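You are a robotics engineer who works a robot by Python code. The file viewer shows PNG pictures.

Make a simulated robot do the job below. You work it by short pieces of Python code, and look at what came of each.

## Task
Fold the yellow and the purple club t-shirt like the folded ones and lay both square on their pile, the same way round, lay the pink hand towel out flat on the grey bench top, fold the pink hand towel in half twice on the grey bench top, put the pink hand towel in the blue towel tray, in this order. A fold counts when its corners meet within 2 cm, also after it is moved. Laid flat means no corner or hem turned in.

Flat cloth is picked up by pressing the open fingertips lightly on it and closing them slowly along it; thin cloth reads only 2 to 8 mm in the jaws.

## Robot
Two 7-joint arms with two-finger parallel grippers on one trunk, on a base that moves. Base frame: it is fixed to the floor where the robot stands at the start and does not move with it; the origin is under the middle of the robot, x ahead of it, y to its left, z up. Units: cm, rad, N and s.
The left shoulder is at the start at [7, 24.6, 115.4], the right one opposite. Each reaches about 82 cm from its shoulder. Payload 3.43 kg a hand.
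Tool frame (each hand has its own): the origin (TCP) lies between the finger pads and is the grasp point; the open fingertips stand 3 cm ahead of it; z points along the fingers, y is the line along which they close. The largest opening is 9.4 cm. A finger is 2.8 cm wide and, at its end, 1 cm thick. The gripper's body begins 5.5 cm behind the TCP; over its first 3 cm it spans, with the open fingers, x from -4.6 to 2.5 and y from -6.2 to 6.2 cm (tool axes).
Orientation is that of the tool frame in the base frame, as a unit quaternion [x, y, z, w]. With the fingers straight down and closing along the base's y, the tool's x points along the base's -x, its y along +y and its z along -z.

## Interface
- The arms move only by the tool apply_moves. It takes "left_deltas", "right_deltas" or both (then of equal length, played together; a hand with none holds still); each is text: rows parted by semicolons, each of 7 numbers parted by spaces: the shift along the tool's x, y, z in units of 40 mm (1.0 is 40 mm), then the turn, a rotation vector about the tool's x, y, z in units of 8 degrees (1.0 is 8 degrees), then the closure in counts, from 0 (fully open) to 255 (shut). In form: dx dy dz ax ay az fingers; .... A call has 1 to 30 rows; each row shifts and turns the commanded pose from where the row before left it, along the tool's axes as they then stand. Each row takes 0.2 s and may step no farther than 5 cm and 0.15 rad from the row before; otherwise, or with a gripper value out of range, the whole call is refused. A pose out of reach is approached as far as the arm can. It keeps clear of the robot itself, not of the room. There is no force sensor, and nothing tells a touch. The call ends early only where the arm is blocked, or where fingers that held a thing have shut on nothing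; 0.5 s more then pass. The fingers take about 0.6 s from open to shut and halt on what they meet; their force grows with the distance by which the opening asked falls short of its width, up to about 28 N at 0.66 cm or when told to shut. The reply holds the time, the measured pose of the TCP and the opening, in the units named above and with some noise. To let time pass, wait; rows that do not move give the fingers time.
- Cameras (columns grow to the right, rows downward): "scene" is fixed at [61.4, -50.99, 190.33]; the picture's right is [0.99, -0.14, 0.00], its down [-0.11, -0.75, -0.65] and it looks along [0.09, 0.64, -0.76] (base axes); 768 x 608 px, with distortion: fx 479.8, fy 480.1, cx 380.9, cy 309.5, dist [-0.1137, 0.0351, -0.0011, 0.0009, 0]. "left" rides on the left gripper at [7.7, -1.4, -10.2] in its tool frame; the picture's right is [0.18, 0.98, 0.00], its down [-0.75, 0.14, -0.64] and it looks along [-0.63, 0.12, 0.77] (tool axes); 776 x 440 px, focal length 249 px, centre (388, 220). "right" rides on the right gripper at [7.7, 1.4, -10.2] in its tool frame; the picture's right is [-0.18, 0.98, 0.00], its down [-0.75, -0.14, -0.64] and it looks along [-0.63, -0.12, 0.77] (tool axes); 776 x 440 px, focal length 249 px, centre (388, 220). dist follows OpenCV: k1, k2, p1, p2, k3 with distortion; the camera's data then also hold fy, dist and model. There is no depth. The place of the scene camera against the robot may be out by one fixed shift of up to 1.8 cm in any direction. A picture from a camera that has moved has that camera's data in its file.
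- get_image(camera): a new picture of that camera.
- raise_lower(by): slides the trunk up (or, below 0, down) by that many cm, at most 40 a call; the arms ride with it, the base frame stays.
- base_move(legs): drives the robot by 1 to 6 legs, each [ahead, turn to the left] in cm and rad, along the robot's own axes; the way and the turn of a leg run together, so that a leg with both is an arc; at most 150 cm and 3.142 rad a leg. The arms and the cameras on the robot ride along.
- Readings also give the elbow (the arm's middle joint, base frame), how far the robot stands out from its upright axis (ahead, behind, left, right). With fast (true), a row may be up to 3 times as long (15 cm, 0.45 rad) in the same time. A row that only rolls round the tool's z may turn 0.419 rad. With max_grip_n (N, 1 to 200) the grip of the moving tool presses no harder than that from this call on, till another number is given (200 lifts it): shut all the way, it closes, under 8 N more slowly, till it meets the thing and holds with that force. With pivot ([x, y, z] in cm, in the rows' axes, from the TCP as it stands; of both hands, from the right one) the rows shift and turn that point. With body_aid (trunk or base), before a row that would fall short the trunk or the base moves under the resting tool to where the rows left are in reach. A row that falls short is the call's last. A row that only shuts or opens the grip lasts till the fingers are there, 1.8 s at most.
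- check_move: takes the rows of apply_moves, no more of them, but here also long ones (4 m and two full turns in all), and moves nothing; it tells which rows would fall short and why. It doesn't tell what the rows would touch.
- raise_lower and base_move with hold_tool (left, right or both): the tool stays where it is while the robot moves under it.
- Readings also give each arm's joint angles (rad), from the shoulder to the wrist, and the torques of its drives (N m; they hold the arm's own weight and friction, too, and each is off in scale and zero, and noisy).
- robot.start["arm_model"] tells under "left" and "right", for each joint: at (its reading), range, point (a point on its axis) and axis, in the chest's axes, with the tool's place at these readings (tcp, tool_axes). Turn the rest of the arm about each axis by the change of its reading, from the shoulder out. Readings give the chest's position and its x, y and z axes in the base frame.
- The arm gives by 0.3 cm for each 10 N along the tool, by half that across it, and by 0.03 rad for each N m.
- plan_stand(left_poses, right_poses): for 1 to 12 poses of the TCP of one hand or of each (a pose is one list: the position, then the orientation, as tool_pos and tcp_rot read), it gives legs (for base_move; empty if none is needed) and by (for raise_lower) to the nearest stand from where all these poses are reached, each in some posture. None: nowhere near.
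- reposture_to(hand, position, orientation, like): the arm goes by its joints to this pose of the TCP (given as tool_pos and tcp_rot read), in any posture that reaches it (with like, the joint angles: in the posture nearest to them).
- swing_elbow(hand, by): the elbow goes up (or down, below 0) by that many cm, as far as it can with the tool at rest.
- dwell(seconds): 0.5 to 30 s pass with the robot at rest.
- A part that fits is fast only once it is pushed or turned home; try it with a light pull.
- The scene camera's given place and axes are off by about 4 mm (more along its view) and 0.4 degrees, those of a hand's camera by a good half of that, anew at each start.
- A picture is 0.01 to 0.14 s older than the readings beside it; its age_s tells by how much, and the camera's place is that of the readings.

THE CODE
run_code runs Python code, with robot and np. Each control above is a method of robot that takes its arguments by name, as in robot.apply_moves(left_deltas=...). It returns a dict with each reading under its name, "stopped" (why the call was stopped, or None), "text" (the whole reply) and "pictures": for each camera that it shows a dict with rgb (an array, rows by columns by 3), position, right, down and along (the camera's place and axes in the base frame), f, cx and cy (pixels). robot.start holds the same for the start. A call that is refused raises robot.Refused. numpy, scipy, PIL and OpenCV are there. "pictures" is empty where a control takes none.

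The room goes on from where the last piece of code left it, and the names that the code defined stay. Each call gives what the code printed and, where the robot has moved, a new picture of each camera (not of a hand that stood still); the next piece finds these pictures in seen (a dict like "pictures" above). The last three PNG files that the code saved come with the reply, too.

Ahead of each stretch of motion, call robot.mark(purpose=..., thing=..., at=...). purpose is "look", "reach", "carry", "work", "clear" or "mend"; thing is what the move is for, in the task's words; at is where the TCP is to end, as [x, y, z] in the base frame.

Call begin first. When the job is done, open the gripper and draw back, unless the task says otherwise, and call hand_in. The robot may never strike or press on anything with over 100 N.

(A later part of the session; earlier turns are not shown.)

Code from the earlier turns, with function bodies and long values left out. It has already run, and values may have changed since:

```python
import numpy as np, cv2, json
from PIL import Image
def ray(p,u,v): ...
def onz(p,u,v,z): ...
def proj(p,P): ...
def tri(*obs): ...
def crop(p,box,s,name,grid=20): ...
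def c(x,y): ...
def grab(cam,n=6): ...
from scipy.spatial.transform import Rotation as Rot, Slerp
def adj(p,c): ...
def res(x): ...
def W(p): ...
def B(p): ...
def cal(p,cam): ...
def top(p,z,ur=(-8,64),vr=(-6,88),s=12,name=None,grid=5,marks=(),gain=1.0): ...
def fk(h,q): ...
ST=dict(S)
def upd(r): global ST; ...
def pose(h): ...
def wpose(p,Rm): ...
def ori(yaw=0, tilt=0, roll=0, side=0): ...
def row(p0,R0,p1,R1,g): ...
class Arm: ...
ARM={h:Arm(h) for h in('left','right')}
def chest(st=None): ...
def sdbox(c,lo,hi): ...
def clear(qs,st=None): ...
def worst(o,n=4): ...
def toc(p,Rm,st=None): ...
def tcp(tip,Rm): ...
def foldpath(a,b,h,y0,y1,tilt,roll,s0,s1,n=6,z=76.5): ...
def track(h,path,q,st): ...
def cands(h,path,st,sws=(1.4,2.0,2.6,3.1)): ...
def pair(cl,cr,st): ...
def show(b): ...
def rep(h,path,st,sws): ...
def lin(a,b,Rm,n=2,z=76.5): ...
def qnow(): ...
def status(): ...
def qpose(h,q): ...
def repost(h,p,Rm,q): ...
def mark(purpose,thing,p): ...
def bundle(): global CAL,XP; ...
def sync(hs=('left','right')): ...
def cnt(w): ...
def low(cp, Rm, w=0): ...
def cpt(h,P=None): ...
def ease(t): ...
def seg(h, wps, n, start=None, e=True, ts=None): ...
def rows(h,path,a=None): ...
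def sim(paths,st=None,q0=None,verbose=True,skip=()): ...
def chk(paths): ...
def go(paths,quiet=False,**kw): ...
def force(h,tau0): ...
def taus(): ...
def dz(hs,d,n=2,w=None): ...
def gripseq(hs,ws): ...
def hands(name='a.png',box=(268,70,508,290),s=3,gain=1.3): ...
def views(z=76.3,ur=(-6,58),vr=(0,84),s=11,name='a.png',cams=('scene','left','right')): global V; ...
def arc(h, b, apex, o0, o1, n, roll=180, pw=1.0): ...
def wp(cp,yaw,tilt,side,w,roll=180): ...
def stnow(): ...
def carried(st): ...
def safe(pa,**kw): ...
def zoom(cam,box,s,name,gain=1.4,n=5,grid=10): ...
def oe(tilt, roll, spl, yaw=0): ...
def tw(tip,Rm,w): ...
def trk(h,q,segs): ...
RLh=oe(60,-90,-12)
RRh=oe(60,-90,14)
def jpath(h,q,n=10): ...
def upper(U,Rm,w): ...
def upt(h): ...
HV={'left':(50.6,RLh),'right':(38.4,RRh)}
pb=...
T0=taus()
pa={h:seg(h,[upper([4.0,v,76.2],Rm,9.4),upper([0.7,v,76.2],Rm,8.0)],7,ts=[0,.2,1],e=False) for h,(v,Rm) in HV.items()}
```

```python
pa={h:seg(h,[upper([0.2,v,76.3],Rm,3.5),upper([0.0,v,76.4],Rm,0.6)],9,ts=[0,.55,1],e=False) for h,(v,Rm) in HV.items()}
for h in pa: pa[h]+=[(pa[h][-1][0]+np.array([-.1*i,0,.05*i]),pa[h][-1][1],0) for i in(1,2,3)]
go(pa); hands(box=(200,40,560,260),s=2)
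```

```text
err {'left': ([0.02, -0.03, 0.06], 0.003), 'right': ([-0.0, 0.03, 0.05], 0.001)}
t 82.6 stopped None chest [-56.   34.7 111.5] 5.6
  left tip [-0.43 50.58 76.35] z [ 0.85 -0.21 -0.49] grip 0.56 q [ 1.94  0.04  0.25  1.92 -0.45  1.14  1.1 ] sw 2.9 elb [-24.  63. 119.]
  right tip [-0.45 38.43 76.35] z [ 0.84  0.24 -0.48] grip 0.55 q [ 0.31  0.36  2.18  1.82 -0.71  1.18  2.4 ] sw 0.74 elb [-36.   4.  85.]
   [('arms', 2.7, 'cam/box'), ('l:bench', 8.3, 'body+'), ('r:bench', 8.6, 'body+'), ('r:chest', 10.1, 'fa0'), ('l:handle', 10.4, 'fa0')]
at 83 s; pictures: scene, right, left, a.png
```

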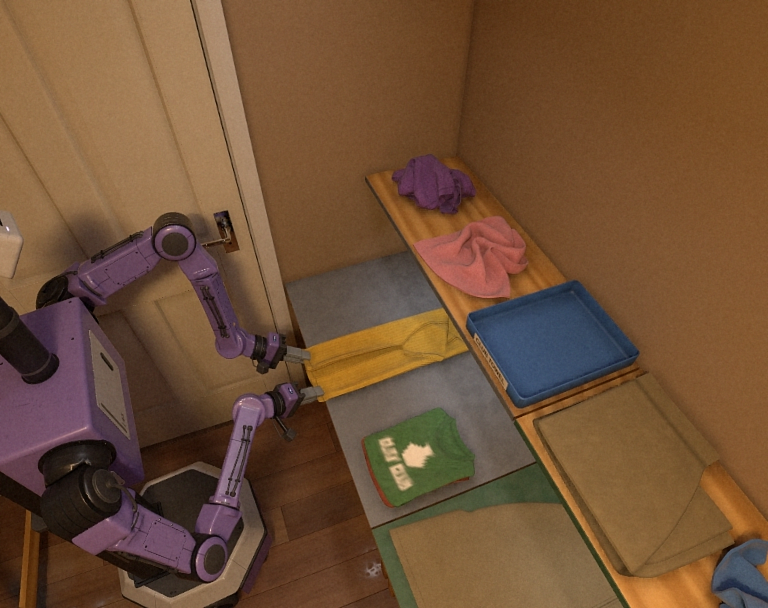

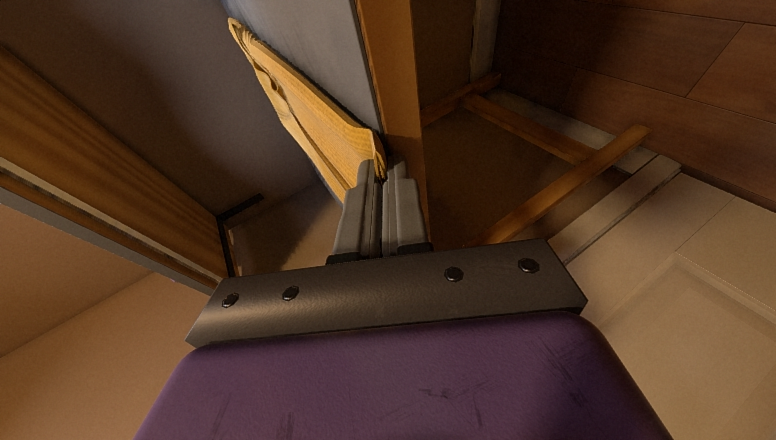

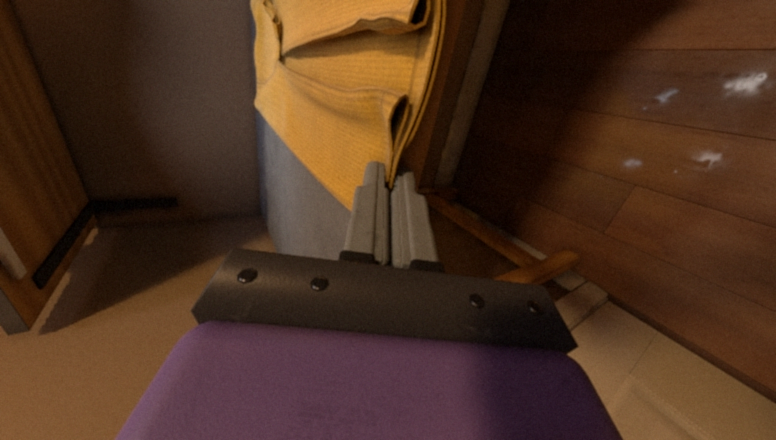

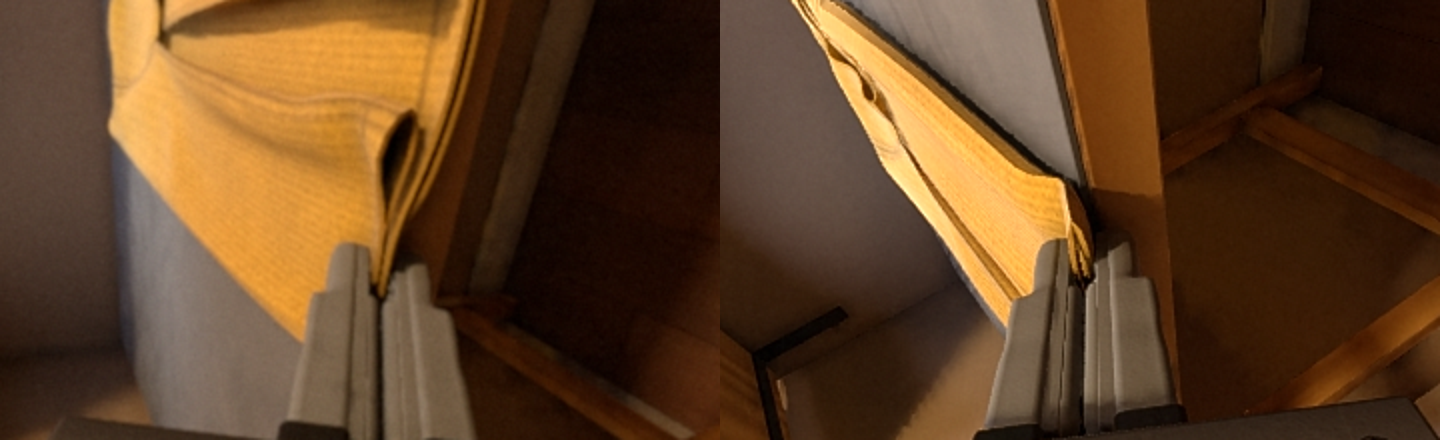

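```python
SP={'left':-12,'right':14}; VV={'left':50.6,'right':38.4}
def both(wps,n,**k): return {h:seg(h,[tw([u,VV[h]+dv,z],oe(t,-90,SP[h]),w) for u,dv,z,t,w in wps],n,**k) for h in ARM}
pa=both([(-5,0,79.5,52,0),(-11,0,87,32,0),(-13.5,0,95.5,15,0)],20)
sim(pa,skip=('bench',))
mark('work','yellow club t-shirt',pa['right'][-1][0])
safe(pa); VS=cal(grab('scene',4),'scene'); top(VS,76.6,(-20,44),(20,75),16,'a.png',gain=1.3)
```

```text
sim 20 err {'left': 0.01, 'right': 0} lim {'left': (0.02, 1), 'right': (0.22, 6)} step {'left': [1.6, 0.056], 'right': [1.6, 0.056]} 
    [('arms', 2.7, 'cam/box@0'), ('r:chest', 9.7, 'fa0@4'), ('l:handle', 10.4, 'fa0@0'), ('l:wall', 11.2, 'elbow@8'), ('r:pile', 14.3, 'cam@0')] 
    {'left': [2.95, -0.01, 0.25, 2.23, 0.43, -0.53, 1.57], 'right': [0.9, 0.3, 2.3, 2.13, -0.2, 2.65, 1.83]}
err {'left': ([-0.03, 0.05, 0.04], 0.005), 'right': ([0.04, -0.03, 0.06], 0.005)}
t 87.3 stopped None chest [-56.   34.8 111.4] 5.6
  left tip [-13.53  50.64  95.54] z [ 0.25 -0.21 -0.94] grip 0.55 q [ 2.95 -0.    0.25  2.23  0.44 -0.52  1.57] sw -3.11 elb [-43.  60. 139.]
  right tip [-13.45  38.38  95.56] z [ 0.25  0.24 -0.94] grip 0.53 q [ 0.96  0.35  2.25  2.13 -0.03  2.52  1.98] sw 1.05 elb [-22.   5.  97.]
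   [('arms', 2.9, 'cam/box'), ('l:chest', 15.5, 'fa1'), ('l:wall', 16.0, 'sh'), ('l:handle', 16.0, 'box'), ('r:chest', 18.8, 'fa1')]
at 88 s; pictures: scene, right, left, a.png
```

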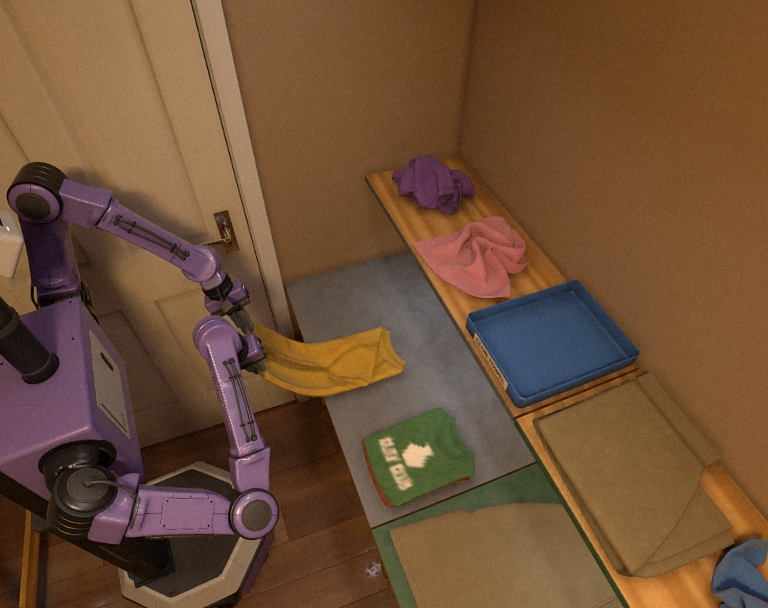

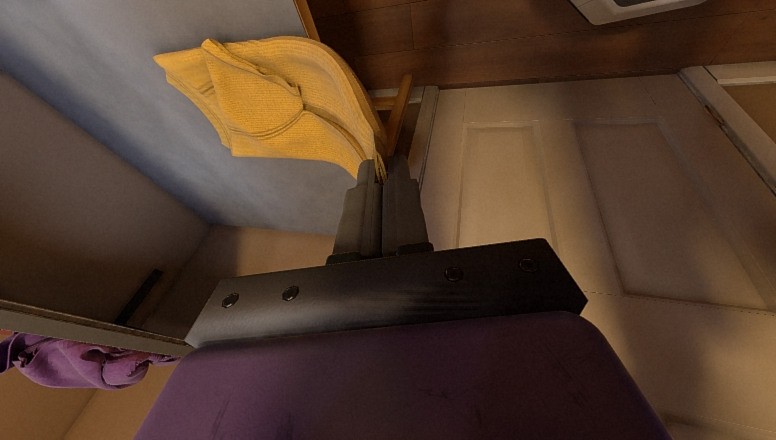

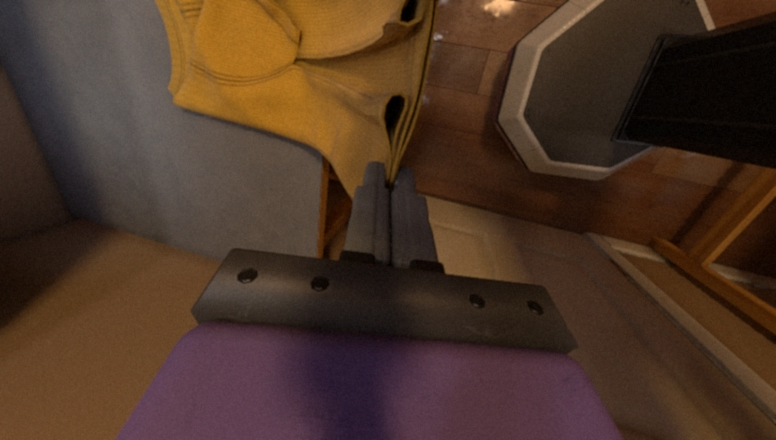

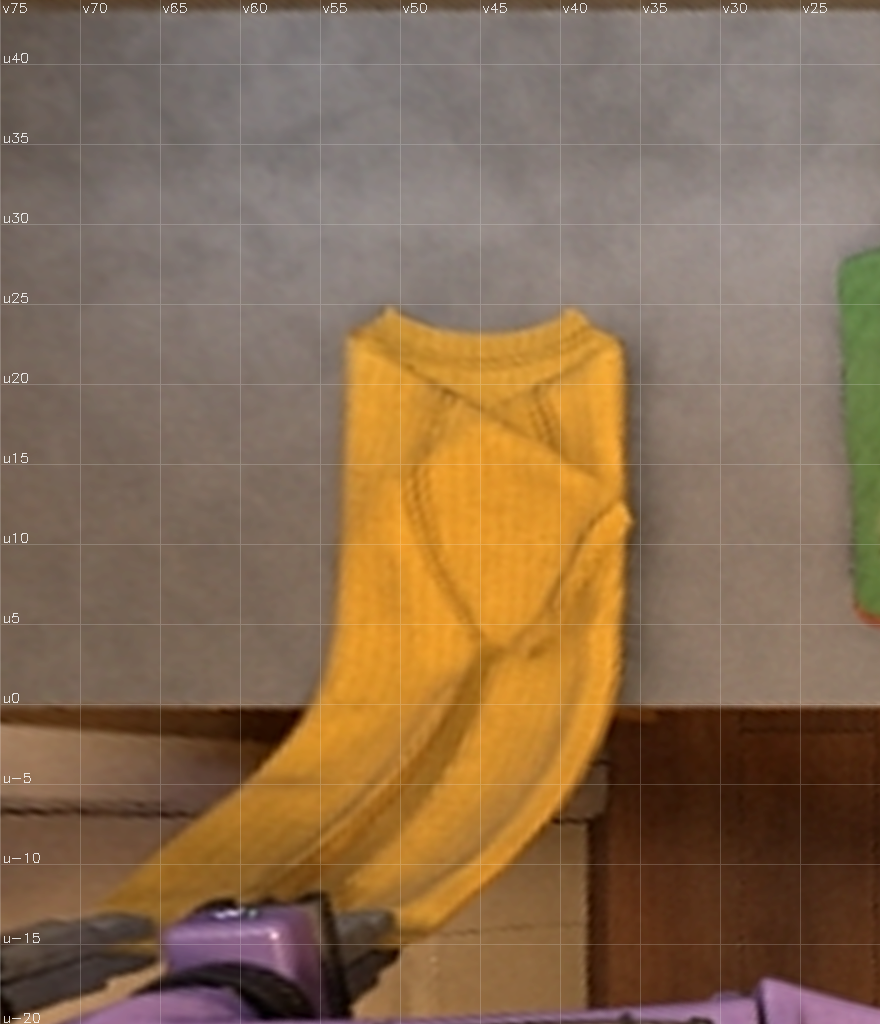

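```python
pa=both([(-18.0,0,95.0,2,0)],5)
sim(pa,skip=('bench',))
safe(pa); VS=cal(grab('scene',4),'scene'); top(VS,76.6,(-20,44),(20,75),16,'a.png',gain=1.3)
```

```text
sim 5 err {'left': 0.01, 'right': 0.01} lim {'left': (0.01, 1), 'right': (0.22, 6)} step {'left': [1.0, 0.06], 'right': [1.0, 0.06]} 
    [('arms', 2.7, 'cam/box@0'), ('l:chest', 15.5, 'fa1@0'), ('l:wall', 16.0, 'sh@2'), ('l:handle', 16.1, 'box@4'), ('r:chest', 18.3, 'elbow@4')] 
    {'left': [2.95, -0.02, 0.25, 2.22, 0.49, -0.8, 1.71], 'right': [0.94, 0.32, 2.28, 2.12, 0.08, 2.64, 2.0]}
err {'left': ([0.05, 0.02, 0.07], 0.006), 'right': ([0.02, 0.02, -0.01], 0.005)}
t 89.2 stopped None chest [-56.   34.8 111.4] 5.6
  left tip [-17.96  50.6   95.07] z [ 0.03 -0.21 -0.98] grip 0.55 q [ 2.95 -0.    0.25  2.21  0.46 -0.8   1.74] sw -3.11 elb [-43.  60. 139.]
  right tip [-17.99  38.42  94.99] z [ 0.03  0.24 -0.97] grip 0.53 q [1.   0.36 2.23 2.12 0.23 2.52 2.12] sw 1.08 elb [-22.   5.  98.]
   [('arms', 2.8, 'cam/box'), ('l:chest', 15.8, 'fa1'), ('l:wall', 16.0, 'sh'), ('l:handle', 16.1, 'box'), ('r:chest', 19.2, 'fa1')]
at 90 s; pictures: scene, right, left, a.png
```

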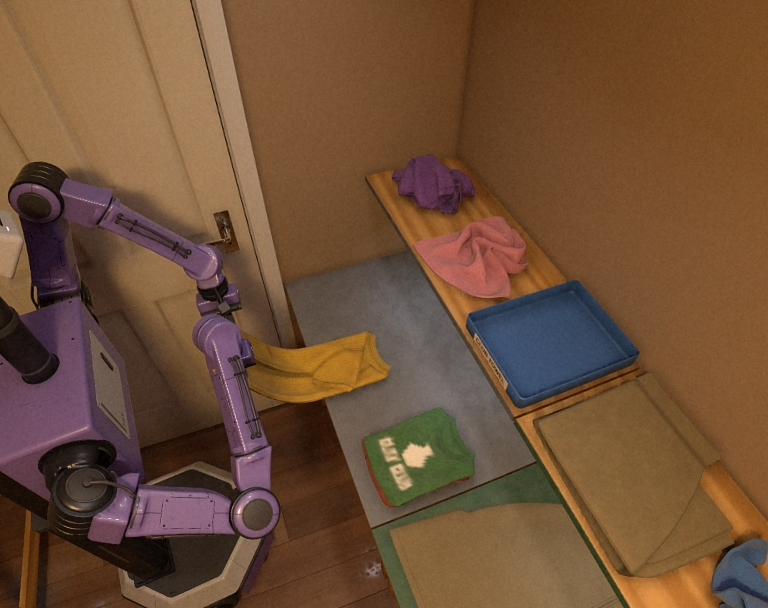

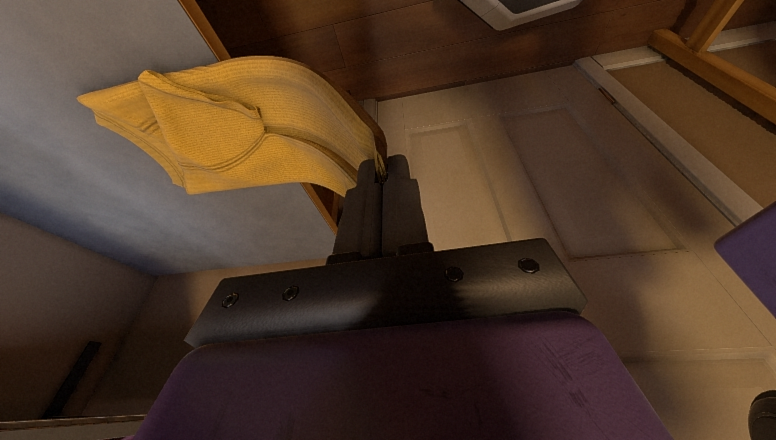

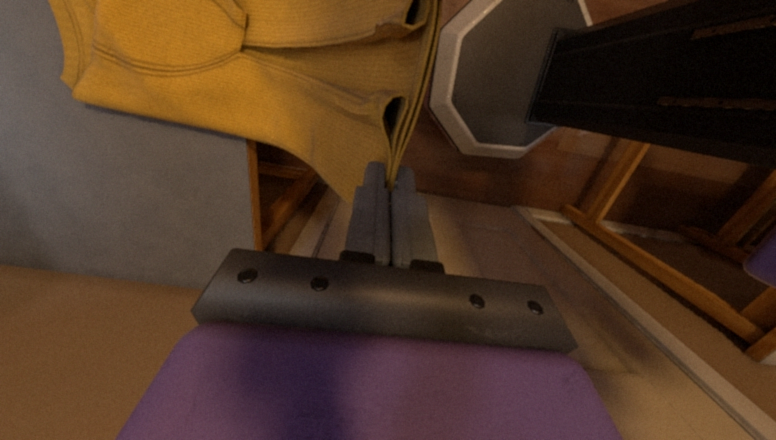

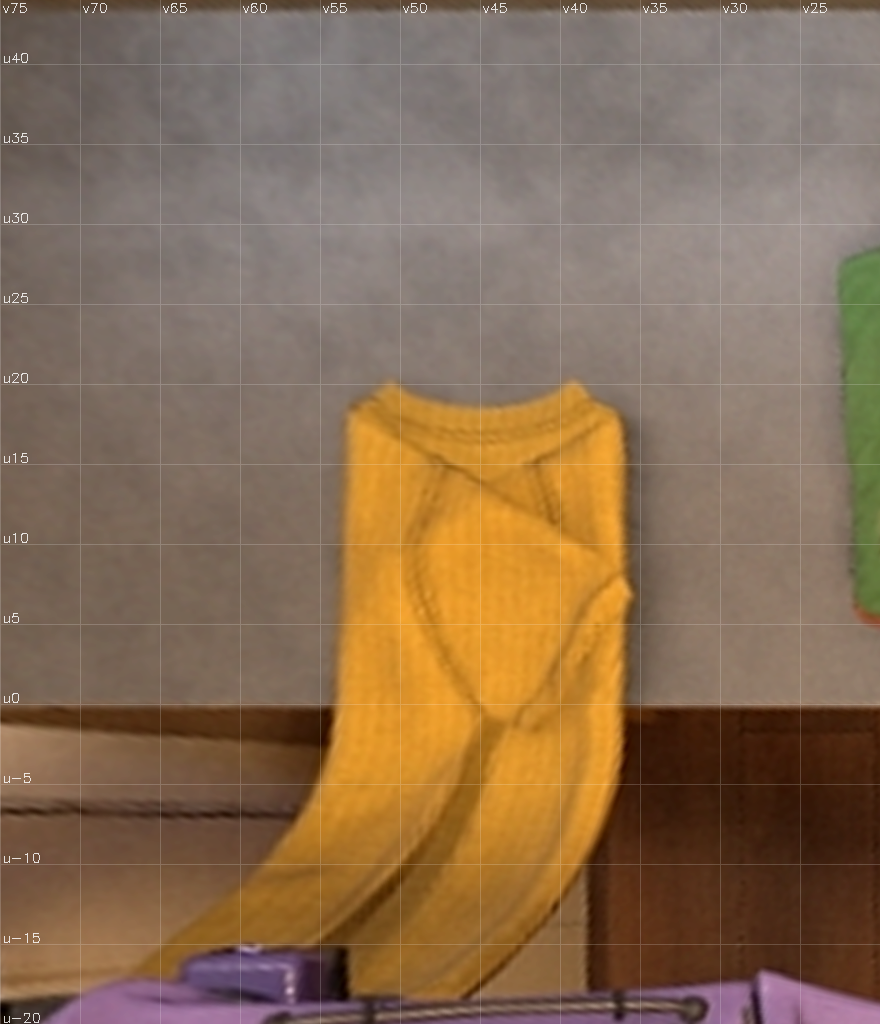

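```python
pa=both([(-14.5,-0.3,96.6,2,0),(-11,-0.7,97.3,2,0)],6)
sim(pa,skip=('bench',))
mark('work','yellow club t-shirt',[16,38.4,82])
safe(pa,quiet=True)
upd(robot.base_move(legs=[[14,0]])); upd(robot.dwell(seconds=0.5)); sync(); status()
for h in ARM: print(h,cpt(h))
pa=both([(9,0.05,92.5,-2,0),(13.5,0.1,86,-8,0),(15.3,0.1,81.5,-12,0)],14)
sim(pa,skip=('bench',))
safe(pa); VS=cal(grab('scene',4),'scene'); top(VS,77,(-12,32),(20,70),18,'a.png',gain=1.3)
```

```text
sim 6 err {'left': 0.01, 'right': 0.01} lim {'left': (0.03, 1), 'right': (0.29, 3)} step {'left': [1.6, 0], 'right': [1.6, 0]} 
    [('arms', 2.7, 'cam/box@4'), ('l:wall', 16.0, 'sh@0'), ('l:chest', 16.1, 'fa1@0'), ('l:handle', 16.2, 'box@0'), ('r:chest', 19.5, 'elbow@0')] 
    {'left': [2.81, -0.05, 0.24, 1.92, 0.49, -0.97, 1.82], 'right': [1.1, 0.36, 2.27, 1.89, 0.3, 2.48, 1.97]}
t 94.1 stopped None chest [-42.1  36.1 111.4] 5.6
  left tip [ 2.92 51.25 97.31] z [ 0.03 -0.21 -0.98] grip 0.55 q [ 2.8  -0.04  0.24  1.92  0.49 -0.98  1.82] sw -3.11 elb [-25.  60. 138.]
  right tip [ 2.9  39.02 97.26] z [ 0.03  0.24 -0.97] grip 0.53 q [1.15 0.4  2.22 1.88 0.41 2.4  2.05] sw 1.13 elb [ -6.   6. 102.]
   [('arms', 2.9, 'cam/box'), ('l:handle', 12.3, 'sh'), ('l:wall', 14.6, 'sh'), ('l:chest', 16.3, 'elbow'), ('l:frame', 17.4, 'fa0')]
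left [ 2.93174139 52.62309467 97.01324581]
right [ 2.90253969 37.65856473 96.92166013]
sim 14 err {'left': 0, 'right': 0.01} lim {'left': (0.19, 1), 'right': (0.34, 3)} step {'left': [2.0, 0.025], 'right': [2.0, 0.025]} 
    [('arms', 2.7, 'cam/box@5'), ('l:shelf', 5.0, 'wrist@13'), ('r:shelf', 5.1, 'wrist@13'), ('r:tray', 10.4, 'wrist@12'), ('l:handle', 11.0, 'ua1@13')] 
    {'left': [1.93, -0.14, 0.15, 0.95, 0.54, -1.38, 2.01], 'right': [1.08, 0.18, 2.19, 1.03, 0.49, 2.09, 1.68]}
err {'left': ([-0.04, 0.05, 0.01], 0.003), 'right': ([0.02, -0.0, 0.0], 0.005)}
t 97.7 stopped None chest [-42.1  36.1 111.4] 5.6
  left tip [15.25 50.75 81.51] z [-0.21 -0.21 -0.96] grip 0.55 q [ 1.93 -0.14  0.15  0.95  0.55 -1.39  2.01] sw 3.11 elb [ -9.  59. 119.]
  right tip [15.33 38.49 81.5 ] z [-0.2   0.24 -0.95] grip 0.53 q [1.09 0.18 2.17 1.04 0.51 2.08 1.69] sw 0.99 elb [ -6.  12. 100.]
   [('arms', 2.8, 'cam/box'), ('l:shelf', 5.0, 'wrist'), ('r:shelf', 5.1, 'wrist'), ('r:tray', 10.4, 'wrist'), ('l:handle', 11.0, 'ua1')]
at 98 s; pictures: scene, right, left, a.png
```

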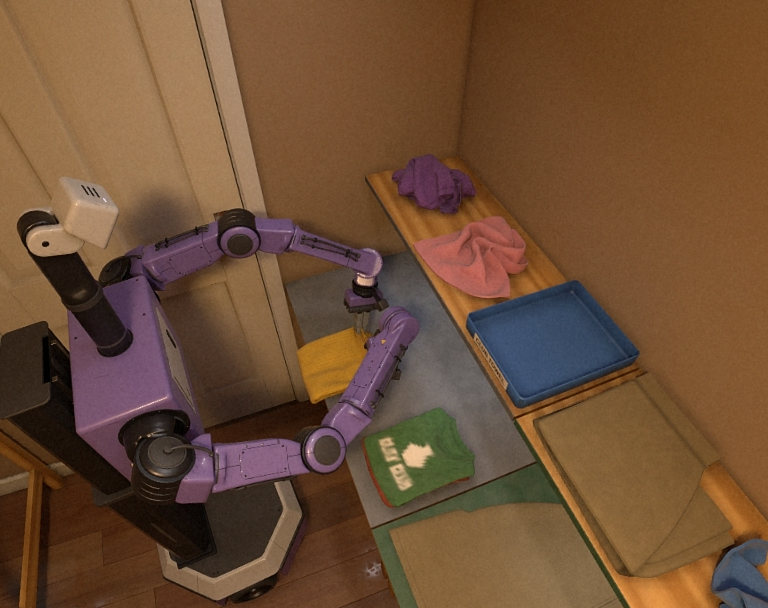

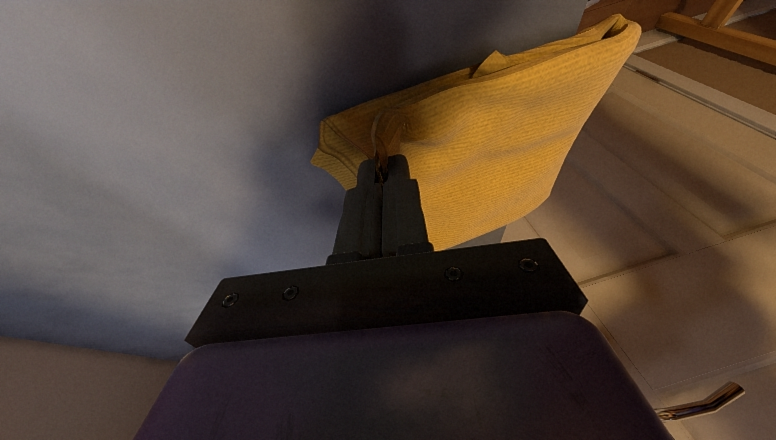

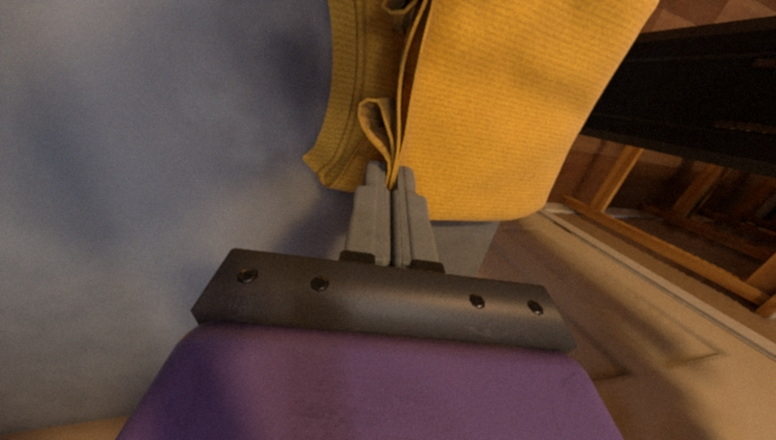

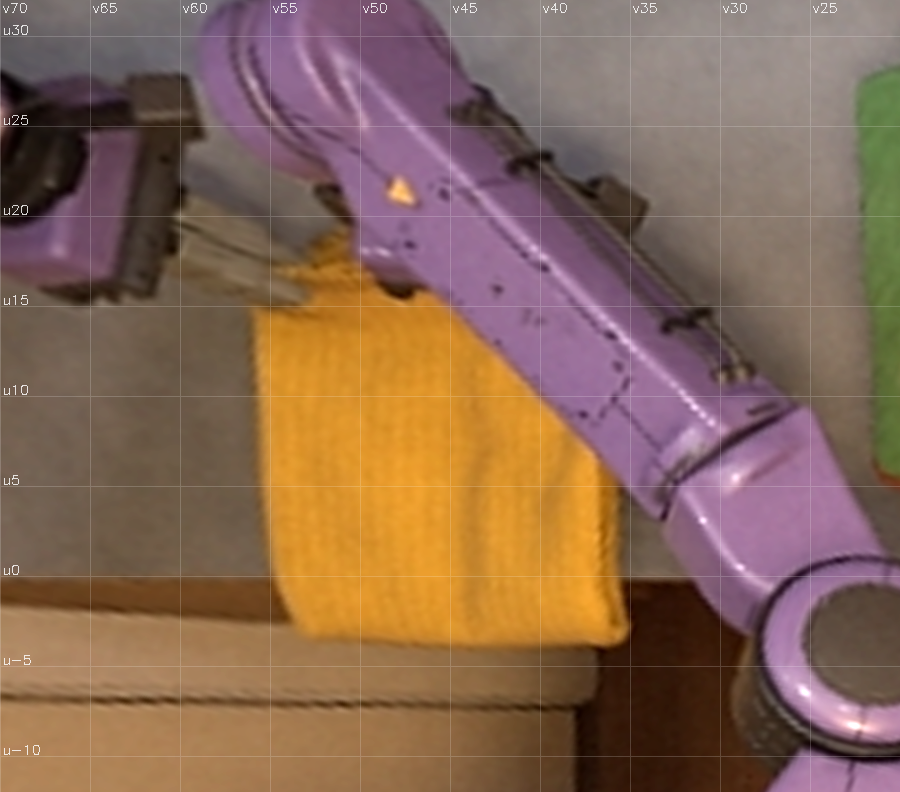

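```python
VL=cal(grab('left',4),'left'); VR=cal(grab('right',4),'right')
a=top(VL,76.5,(-8,26),(30,60),22,gain=1.4); b=top(VR,76.8,(-8,26),(30,60),22,gain=2)
Image.fromarray(np.hstack([a,b])).save('a.png')
print('neckL',B(onz(VL,303,157,76.1)).round(1),'neckR',B(onz(VR,310,163,76.1)).round(1),'shR',B(onz(VR,320,122,77)).round(1),'shL',B(onz(VL,328,187,77)).round(1))
```

```text
neckL [20.2 51.3 76.1] neckR [20.4 39.7 76.1] shR [18.3 36.3 77. ] shL [18.3 53.2 77. ]
at 98 s; pictures: a.png
```

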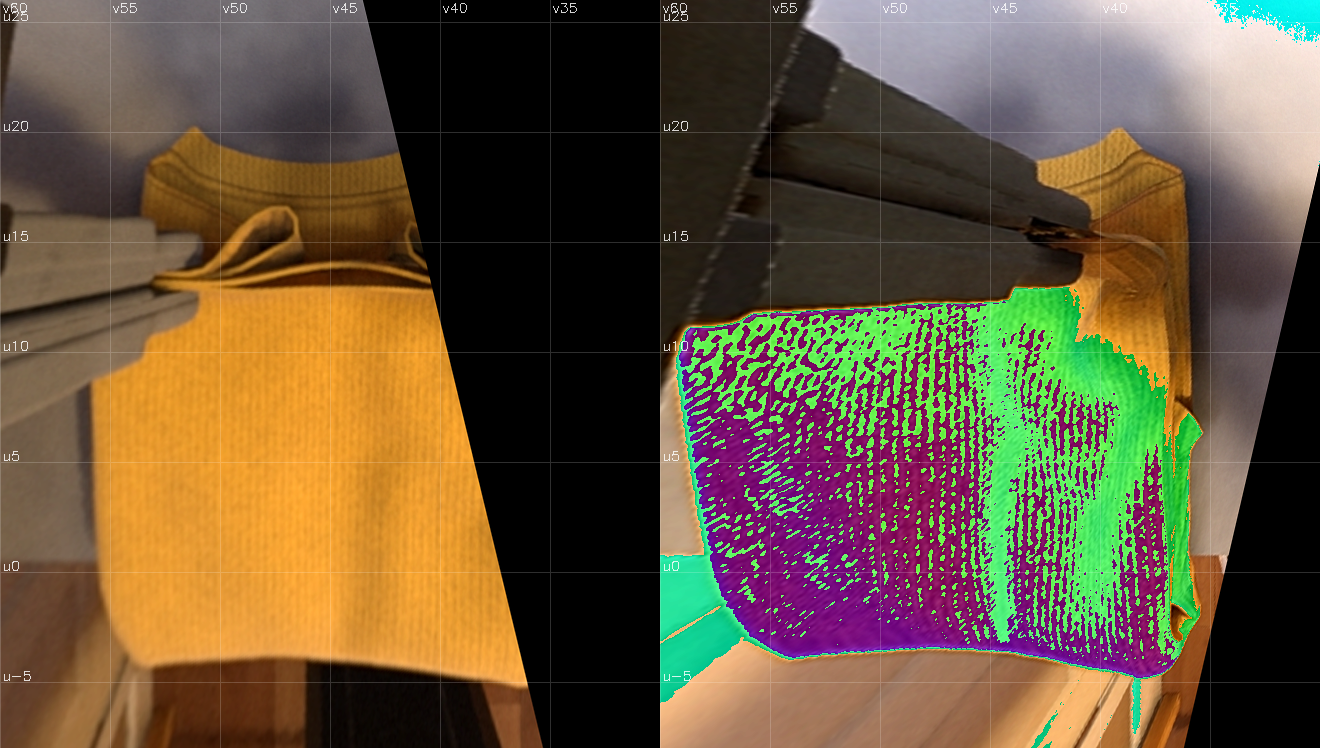

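```python
pa=both([(15.9,0.3,78.6,-20,0)],5)
pb={h:pa[h]+seg(h,[tw([17.2,VV[h]+.3,78.7],oe(-17,-90,SP[h]),2.2),tw([20.5,VV[h]+.3,78.6],oe(-5,-90,SP[h]),2.2),tw([21,VV[h]+.3,83],oe(8,-90,SP[h]),2.6)],12,start=pa[h][-1],ts=[0,.3,.68,1],e=False) for h in ARM}
sim(pb,skip=('bench',))
mark('work','yellow club t-shirt',pa['right'][-1][0])
safe(pb)
VL=cal(grab('left',4),'left'); VR=cal(grab('right',4),'right')
a=top(VL,77.5,(-8,26),(30,60),22,gain=1.4); b=top(VR,77.5,(-8,26),(30,60),22,gain=1.6)
Image.fromarray(np.hstack([a,b])).save('a.png')
```

```text
sim 17 err {'left': 0.01, 'right': 0.01} lim {'left': (0.24, 2), 'right': (0.36, 3)} step {'left': [1.6, 0.059], 'right': [1.6, 0.059]} 
    [('arms', 2.7, 'cam/box@7'), ('l:shelf', 4.2, 'wrist@11'), ('r:shelf', 4.4, 'wrist@11'), ('r:pile', 10.0, 'cam@4'), ('l:handle', 10.0, 'ua1@4')] 
    {'left': [2.04, -0.16, 0.12, 1.1, 0.47, -0.92, 1.75], 'right': [1.07, 0.21, 2.2, 1.16, 0.4, 1.82, 1.8]}
err {'left': ([-0.04, 0.06, -0.05], 0.003), 'right': ([0.0, -0.04, -0.02], 0.005)}
t 101.7 stopped None chest [-42.1  36.1 111.4] 5.6
  left tip [20.96 50.95 82.95] z [ 0.13 -0.21 -0.97] grip 2.52 q [ 2.05 -0.16  0.12  1.11  0.47 -0.92  1.74] sw -3.12 elb [-10.  59. 122.]
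  right tip [21.02 38.66 82.98] z [ 0.14  0.24 -0.96] grip 2.49 q [1.05 0.21 2.22 1.17 0.38 1.83 1.79] sw 0.96 elb [-7. 11. 99.]
   [('arms', 2.9, 'cam/box'), ('l:shelf', 6.0, 'wrist'), ('r:shelf', 6.1, 'wrist'), ('r:tray', 11.1, 'wrist'), ('l:handle', 11.6, 'ua1')]
at 102 s; pictures: scene, right, left, a.png
```

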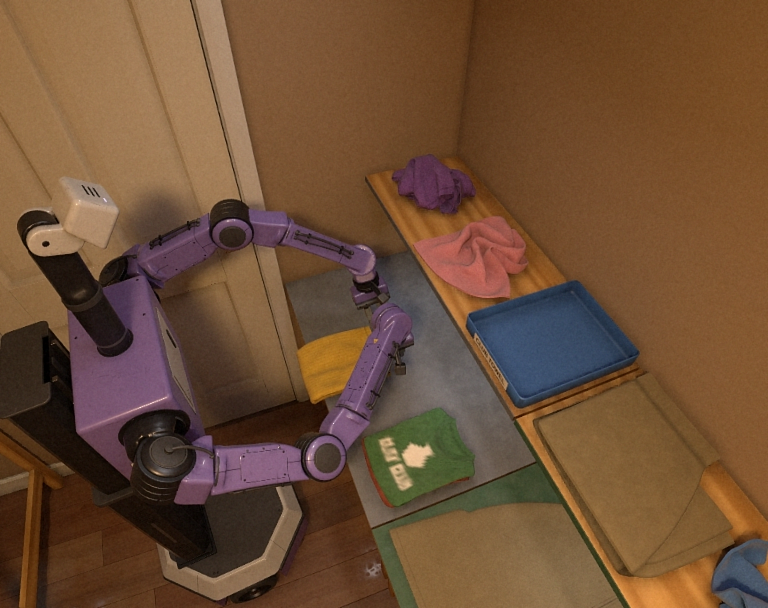

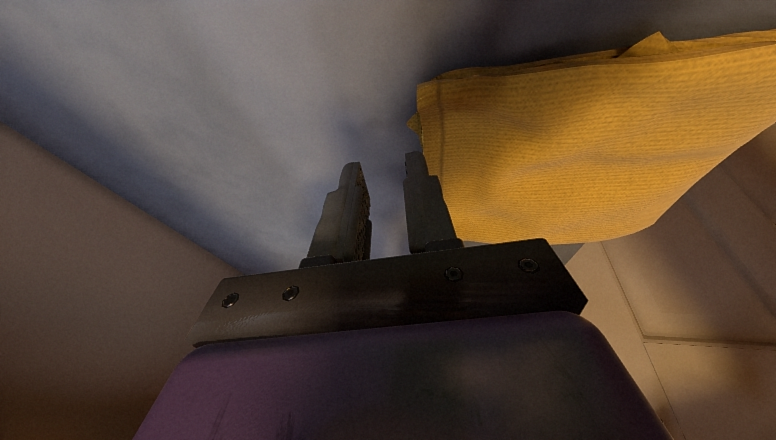

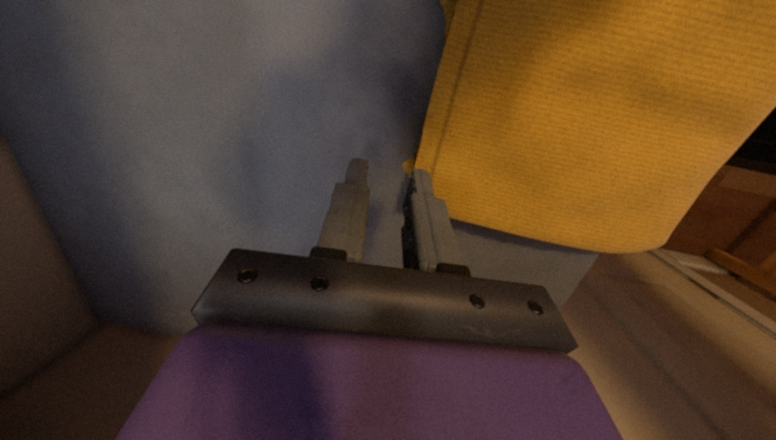

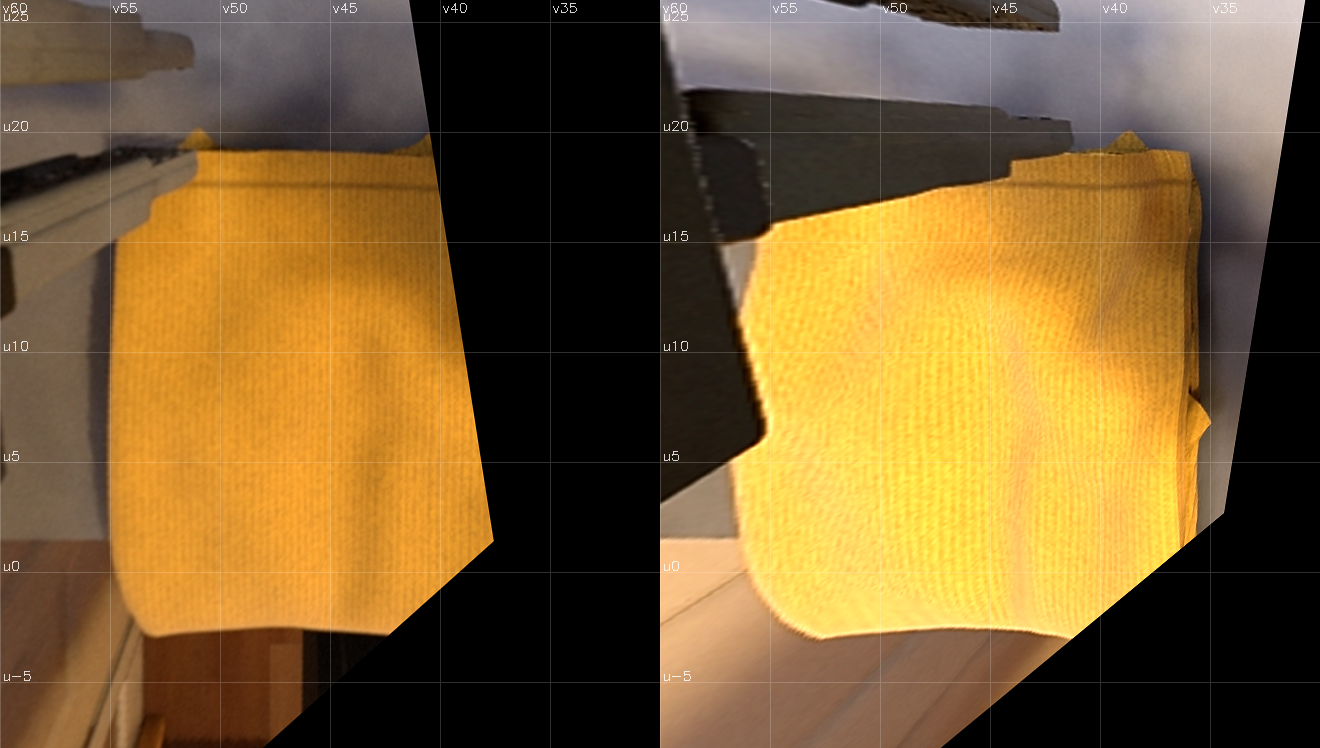

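```python
def rz(a): return Rot.from_euler('z',a,degrees=True).as_matrix()
for ub in(-10,-13):
    s0=stnow(); st=(s0[0]+ub*np.cos(np.radians(s0[2])),s0[1]+ub*np.sin(np.radians(s0[2])),s0[2],s0[3]); c_=carried(st); print('---',np.round(st,1))
    pr=seg('right',[tw([0,38,85],oe(30,-90,14),5),tw([-7,42,80],oe(62,-90,6),5.5),tw([-5,44.8,78.5],oe(72,-90,0),5.5)],22,start=c_['right'])
    pl=seg('left',[tw([8,58,97],ori(-5,25,255),3),tw([10,64,120],ori(0,55,200),3)],22,start=c_['left'])
    q1=sim({'left':pl,'right':pr},st,qnow(),skip=('bench',))
    p1=seg('right',[tw([-.2,44.8,76.6],oe(72,-90,0),0),tw([1,44.5,86],oe(50,-90,0),0),tw([4,43,96],oe(20,-90,0),0),tw([6,40,104],oe(0,-90,0),0)],20,start=pr[-1])
    q2=sim({'right':p1},st,q1,skip=('bench',))
    p2=seg('right',[tw([8,27,105],ori(0,0,180),0),tw([12,12,105],ori(0,0,90),0)],20,start=p1[-1])
    q3=sim({'right':p2},st,q2,skip=('bench',))
    p3=seg('right',[tw([24,11.5,102],ori(0,35,90),0),tw([19,11.5,94],ori(0,40,90),0),tw([12,11.5,86],ori(0,55,90),0),tw([8.3,11.5,80.8],ori(0,70,90),0),tw([0,11.5,81],ori(0,70,90),0)],24,start=p2[-1])
    q4=sim({'right':p3},st,q3,skip=('bench',))
```

```text
--- [-52.   35.1   5.6 111.4]
sim 22 err {'left': 0, 'right': 0} lim {'left': (0.0, 1), 'right': (0.35, 3)} step {'left': [2.3, 0.106], 'right': [1.8, 0.079]} 
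    [('arms', 3.3, 'cam/box@0'), ('r:chest', 8.4, 'wrist@17'), ('l:frame', 10.4, 'body-@20'), ('l:wall', 11.9, 'body-@19'), ('l:handle', 13.3, 'box@11')] 
    {'left': [2.97, -0.33, -0.25, 1.74, 1.23, -0.59, 2.07], 'right': [0.75, 0.15, 1.48, 1.71, -1.21, 2.08, 2.55]}
sim 20 err {'right': 0} lim {'right': (0.23, 6)} step {'right': [2.8, 0.098]} 
    [('l:frame', 10.4, 'body-@0'), ('r:chest', 10.8, 'wrist@0'), ('arms', 11.0, 'body+/wrist@14'), ('l:wall', 11.9, 'body-@0'), ('l:chest', 14.6, 'elbow@0')] 
    {'right': [1.58, 0.01, 2.09, 0.94, 0.16, 2.64, 1.44]}
sim 20 err {'right': 0.01} lim {'right': (0.23, 6)} step {'right': [1.9, 0.211]} 
    [('l:frame', 10.4, 'body-@0'), ('r:tray', 11.8, 'body+@19'), ('l:wall', 11.9, 'body-@0'), ('r:shelf', 12.0, 'body+@19'), ('arms', 14.2, 'body+/wrist@0')] 
    {'right': [1.88, 0.65, 1.52, 1.06, 0.9, 2.27, -1.87]}
sim 24 err {'right': 0} lim {'right': (0.23, 4)} step {'right': [3.8, 0.099]} 
    [('r:pile', 3.7, 'body-@17'), ('r:shelf', 4.2, 'f+@6'), ('r:tray', 5.2, 'f+@6'), ('l:frame', 10.4, 'body-@0'), ('l:wall', 11.9, 'body-@0')] 
    {'right': [0.76, 1.33, 1.57, 2.28, -0.88, 1.31, -0.04]}
--- [-55.   34.8   5.6 111.4]
sim 22 err {'left': 0.01, 'right': 0} lim {'left': (0.07, 1), 'right': (0.35, 3)} step {'left': [2.3, 0.106], 'right': [1.7, 0.073]} 
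    [('arms', 3.4, 'cam/box@0'), ('l:frame', 10.3, 'body-@19'), ('r:chest', 11.3, 'elbow@21'), ('l:wall', 11.8, 'body-@19'), ('l:handle', 13.2, 'box@11')] 
    {'left': [2.9, -0.15, -0.12, 1.61, 0.78, -0.46, 2.32], 'right': [0.74, 0.15, 1.55, 1.64, -1.15, 1.95, 2.59]}
sim 20 err {'right': 0} lim {'right': (0.28, 7)} step {'right': [2.8, 0.098]} 
    [('l:frame', 10.4, 'body-@0'), ('arms', 11.0, 'body+/wrist@14'), ('r:chest', 11.4, 'elbow@0'), ('l:wall', 11.9, 'body-@0'), ('l:chest', 15.9, 'elbow@0')] 
    {'right': [1.64, -0.1, 2.11, 0.65, 0.16, 2.53, 1.36]}
sim 20 err {'right': 0.01} lim {'right': (0.32, 2)} step {'right': [1.9, 0.211]} 
    [('l:frame', 10.4, 'body-@0'), ('r:tray', 11.8, 'body+@19'), ('l:wall', 11.9, 'body-@0'), ('r:shelf', 12.0, 'body+@19'), ('arms', 14.2, 'body+/wrist@0')] 
    {'right': [1.85, 0.51, 1.54, 0.81, 0.85, 2.28, -2.0]}
sim 24 err {'right': 0.01} lim {'right': (0.32, 4)} step {'right': [3.8, 0.099]} 
    [('r:pile', 3.7, 'body-@17'), ('r:shelf', 4.2, 'f+@6'), ('r:tray', 5.2, 'f+@6'), ('l:frame', 10.4, 'body-@0'), ('l:wall', 11.9, 'body-@0')] 
    {'right': [0.74, 1.27, 1.67, 2.2, -0.8, 1.24, -0.07]}
at 102 s; pictures: none, as the robot has not moved
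```

```python
mark('reach','yellow club t-shirt',[-3,44.8,77.5])
upd(robot.base_move(legs=[[-10,0]])); upd(robot.dwell(seconds=0.5)); sync()
pr=seg('right',[tw([0,38,85],oe(30,-90,14),5),tw([-7,42,80.5],oe(62,-90,6),5.5),tw([-6,44.8,78.8],oe(72,-90,0),5.5)],22)
pl=seg('left',[tw([11,57,97],ori(-5,25,255),3),tw([16,63,117],ori(0,50,200),3)],22)
pa={'left':pl,'right':pr}; sim(pa,skip=('bench',))
safe(pa)
VR=zoom('right',(230,0,530,260),4,'a.png',1.5,3); VS=cal(grab('scene',4),'scene'); top(VS,78,(-12,32),(0,62),18,'b.png',gain=1.3)
```

```text
sim 22 err {'left': 0.01, 'right': 0} lim {'left': (0.2, 2), 'right': (0.35, 3)} step {'left': [2.2, 0.104], 'right': [1.7, 0.078]} 
    [('arms', 3.3, 'cam/box@0'), ('r:chest', 8.3, 'wrist@18'), ('l:frame', 11.8, 'wrist@17'), ('l:wall', 12.9, 'body-@21'), ('r:pile', 13.4, 'cam@0')] 
    {'left': [2.74, -0.2, -0.15, 1.45, 0.77, -0.57, 2.46], 'right': [0.76, 0.15, 1.46, 1.73, -1.24, 2.13, 2.53]}
err {'left': ([-0.02, -0.11, 0.04], 0.003), 'right': ([-0.09, 0.02, 0.05], 0.004)}
t 108.8 stopped None chest [-52.2  35.1 111.4] 5.6
  left tip [ 15.98  62.9  117.05] z [ 0.77  0.   -0.64] grip 2.81 q [ 2.74 -0.21 -0.16  1.45  0.78 -0.57  2.46] sw -2.85 elb [-33.  56. 136.]
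  right tip [-6.09 44.81 78.86] z [ 0.95 -0.   -0.31] grip 5.49 q [ 0.76  0.15  1.46  1.73 -1.24  2.13  2.52] sw 1.23 elb [-23.  12.  90.]
   [('r:chest', 8.5, 'wrist'), ('l:frame', 12.2, 'wrist'), ('l:wall', 13.1, 'body-'), ('r:bench', 14.5, 'body+'), ('l:chest', 14.9, 'elbow')]
at 109 s; pictures: scene, right, left, a.png, b.png
```

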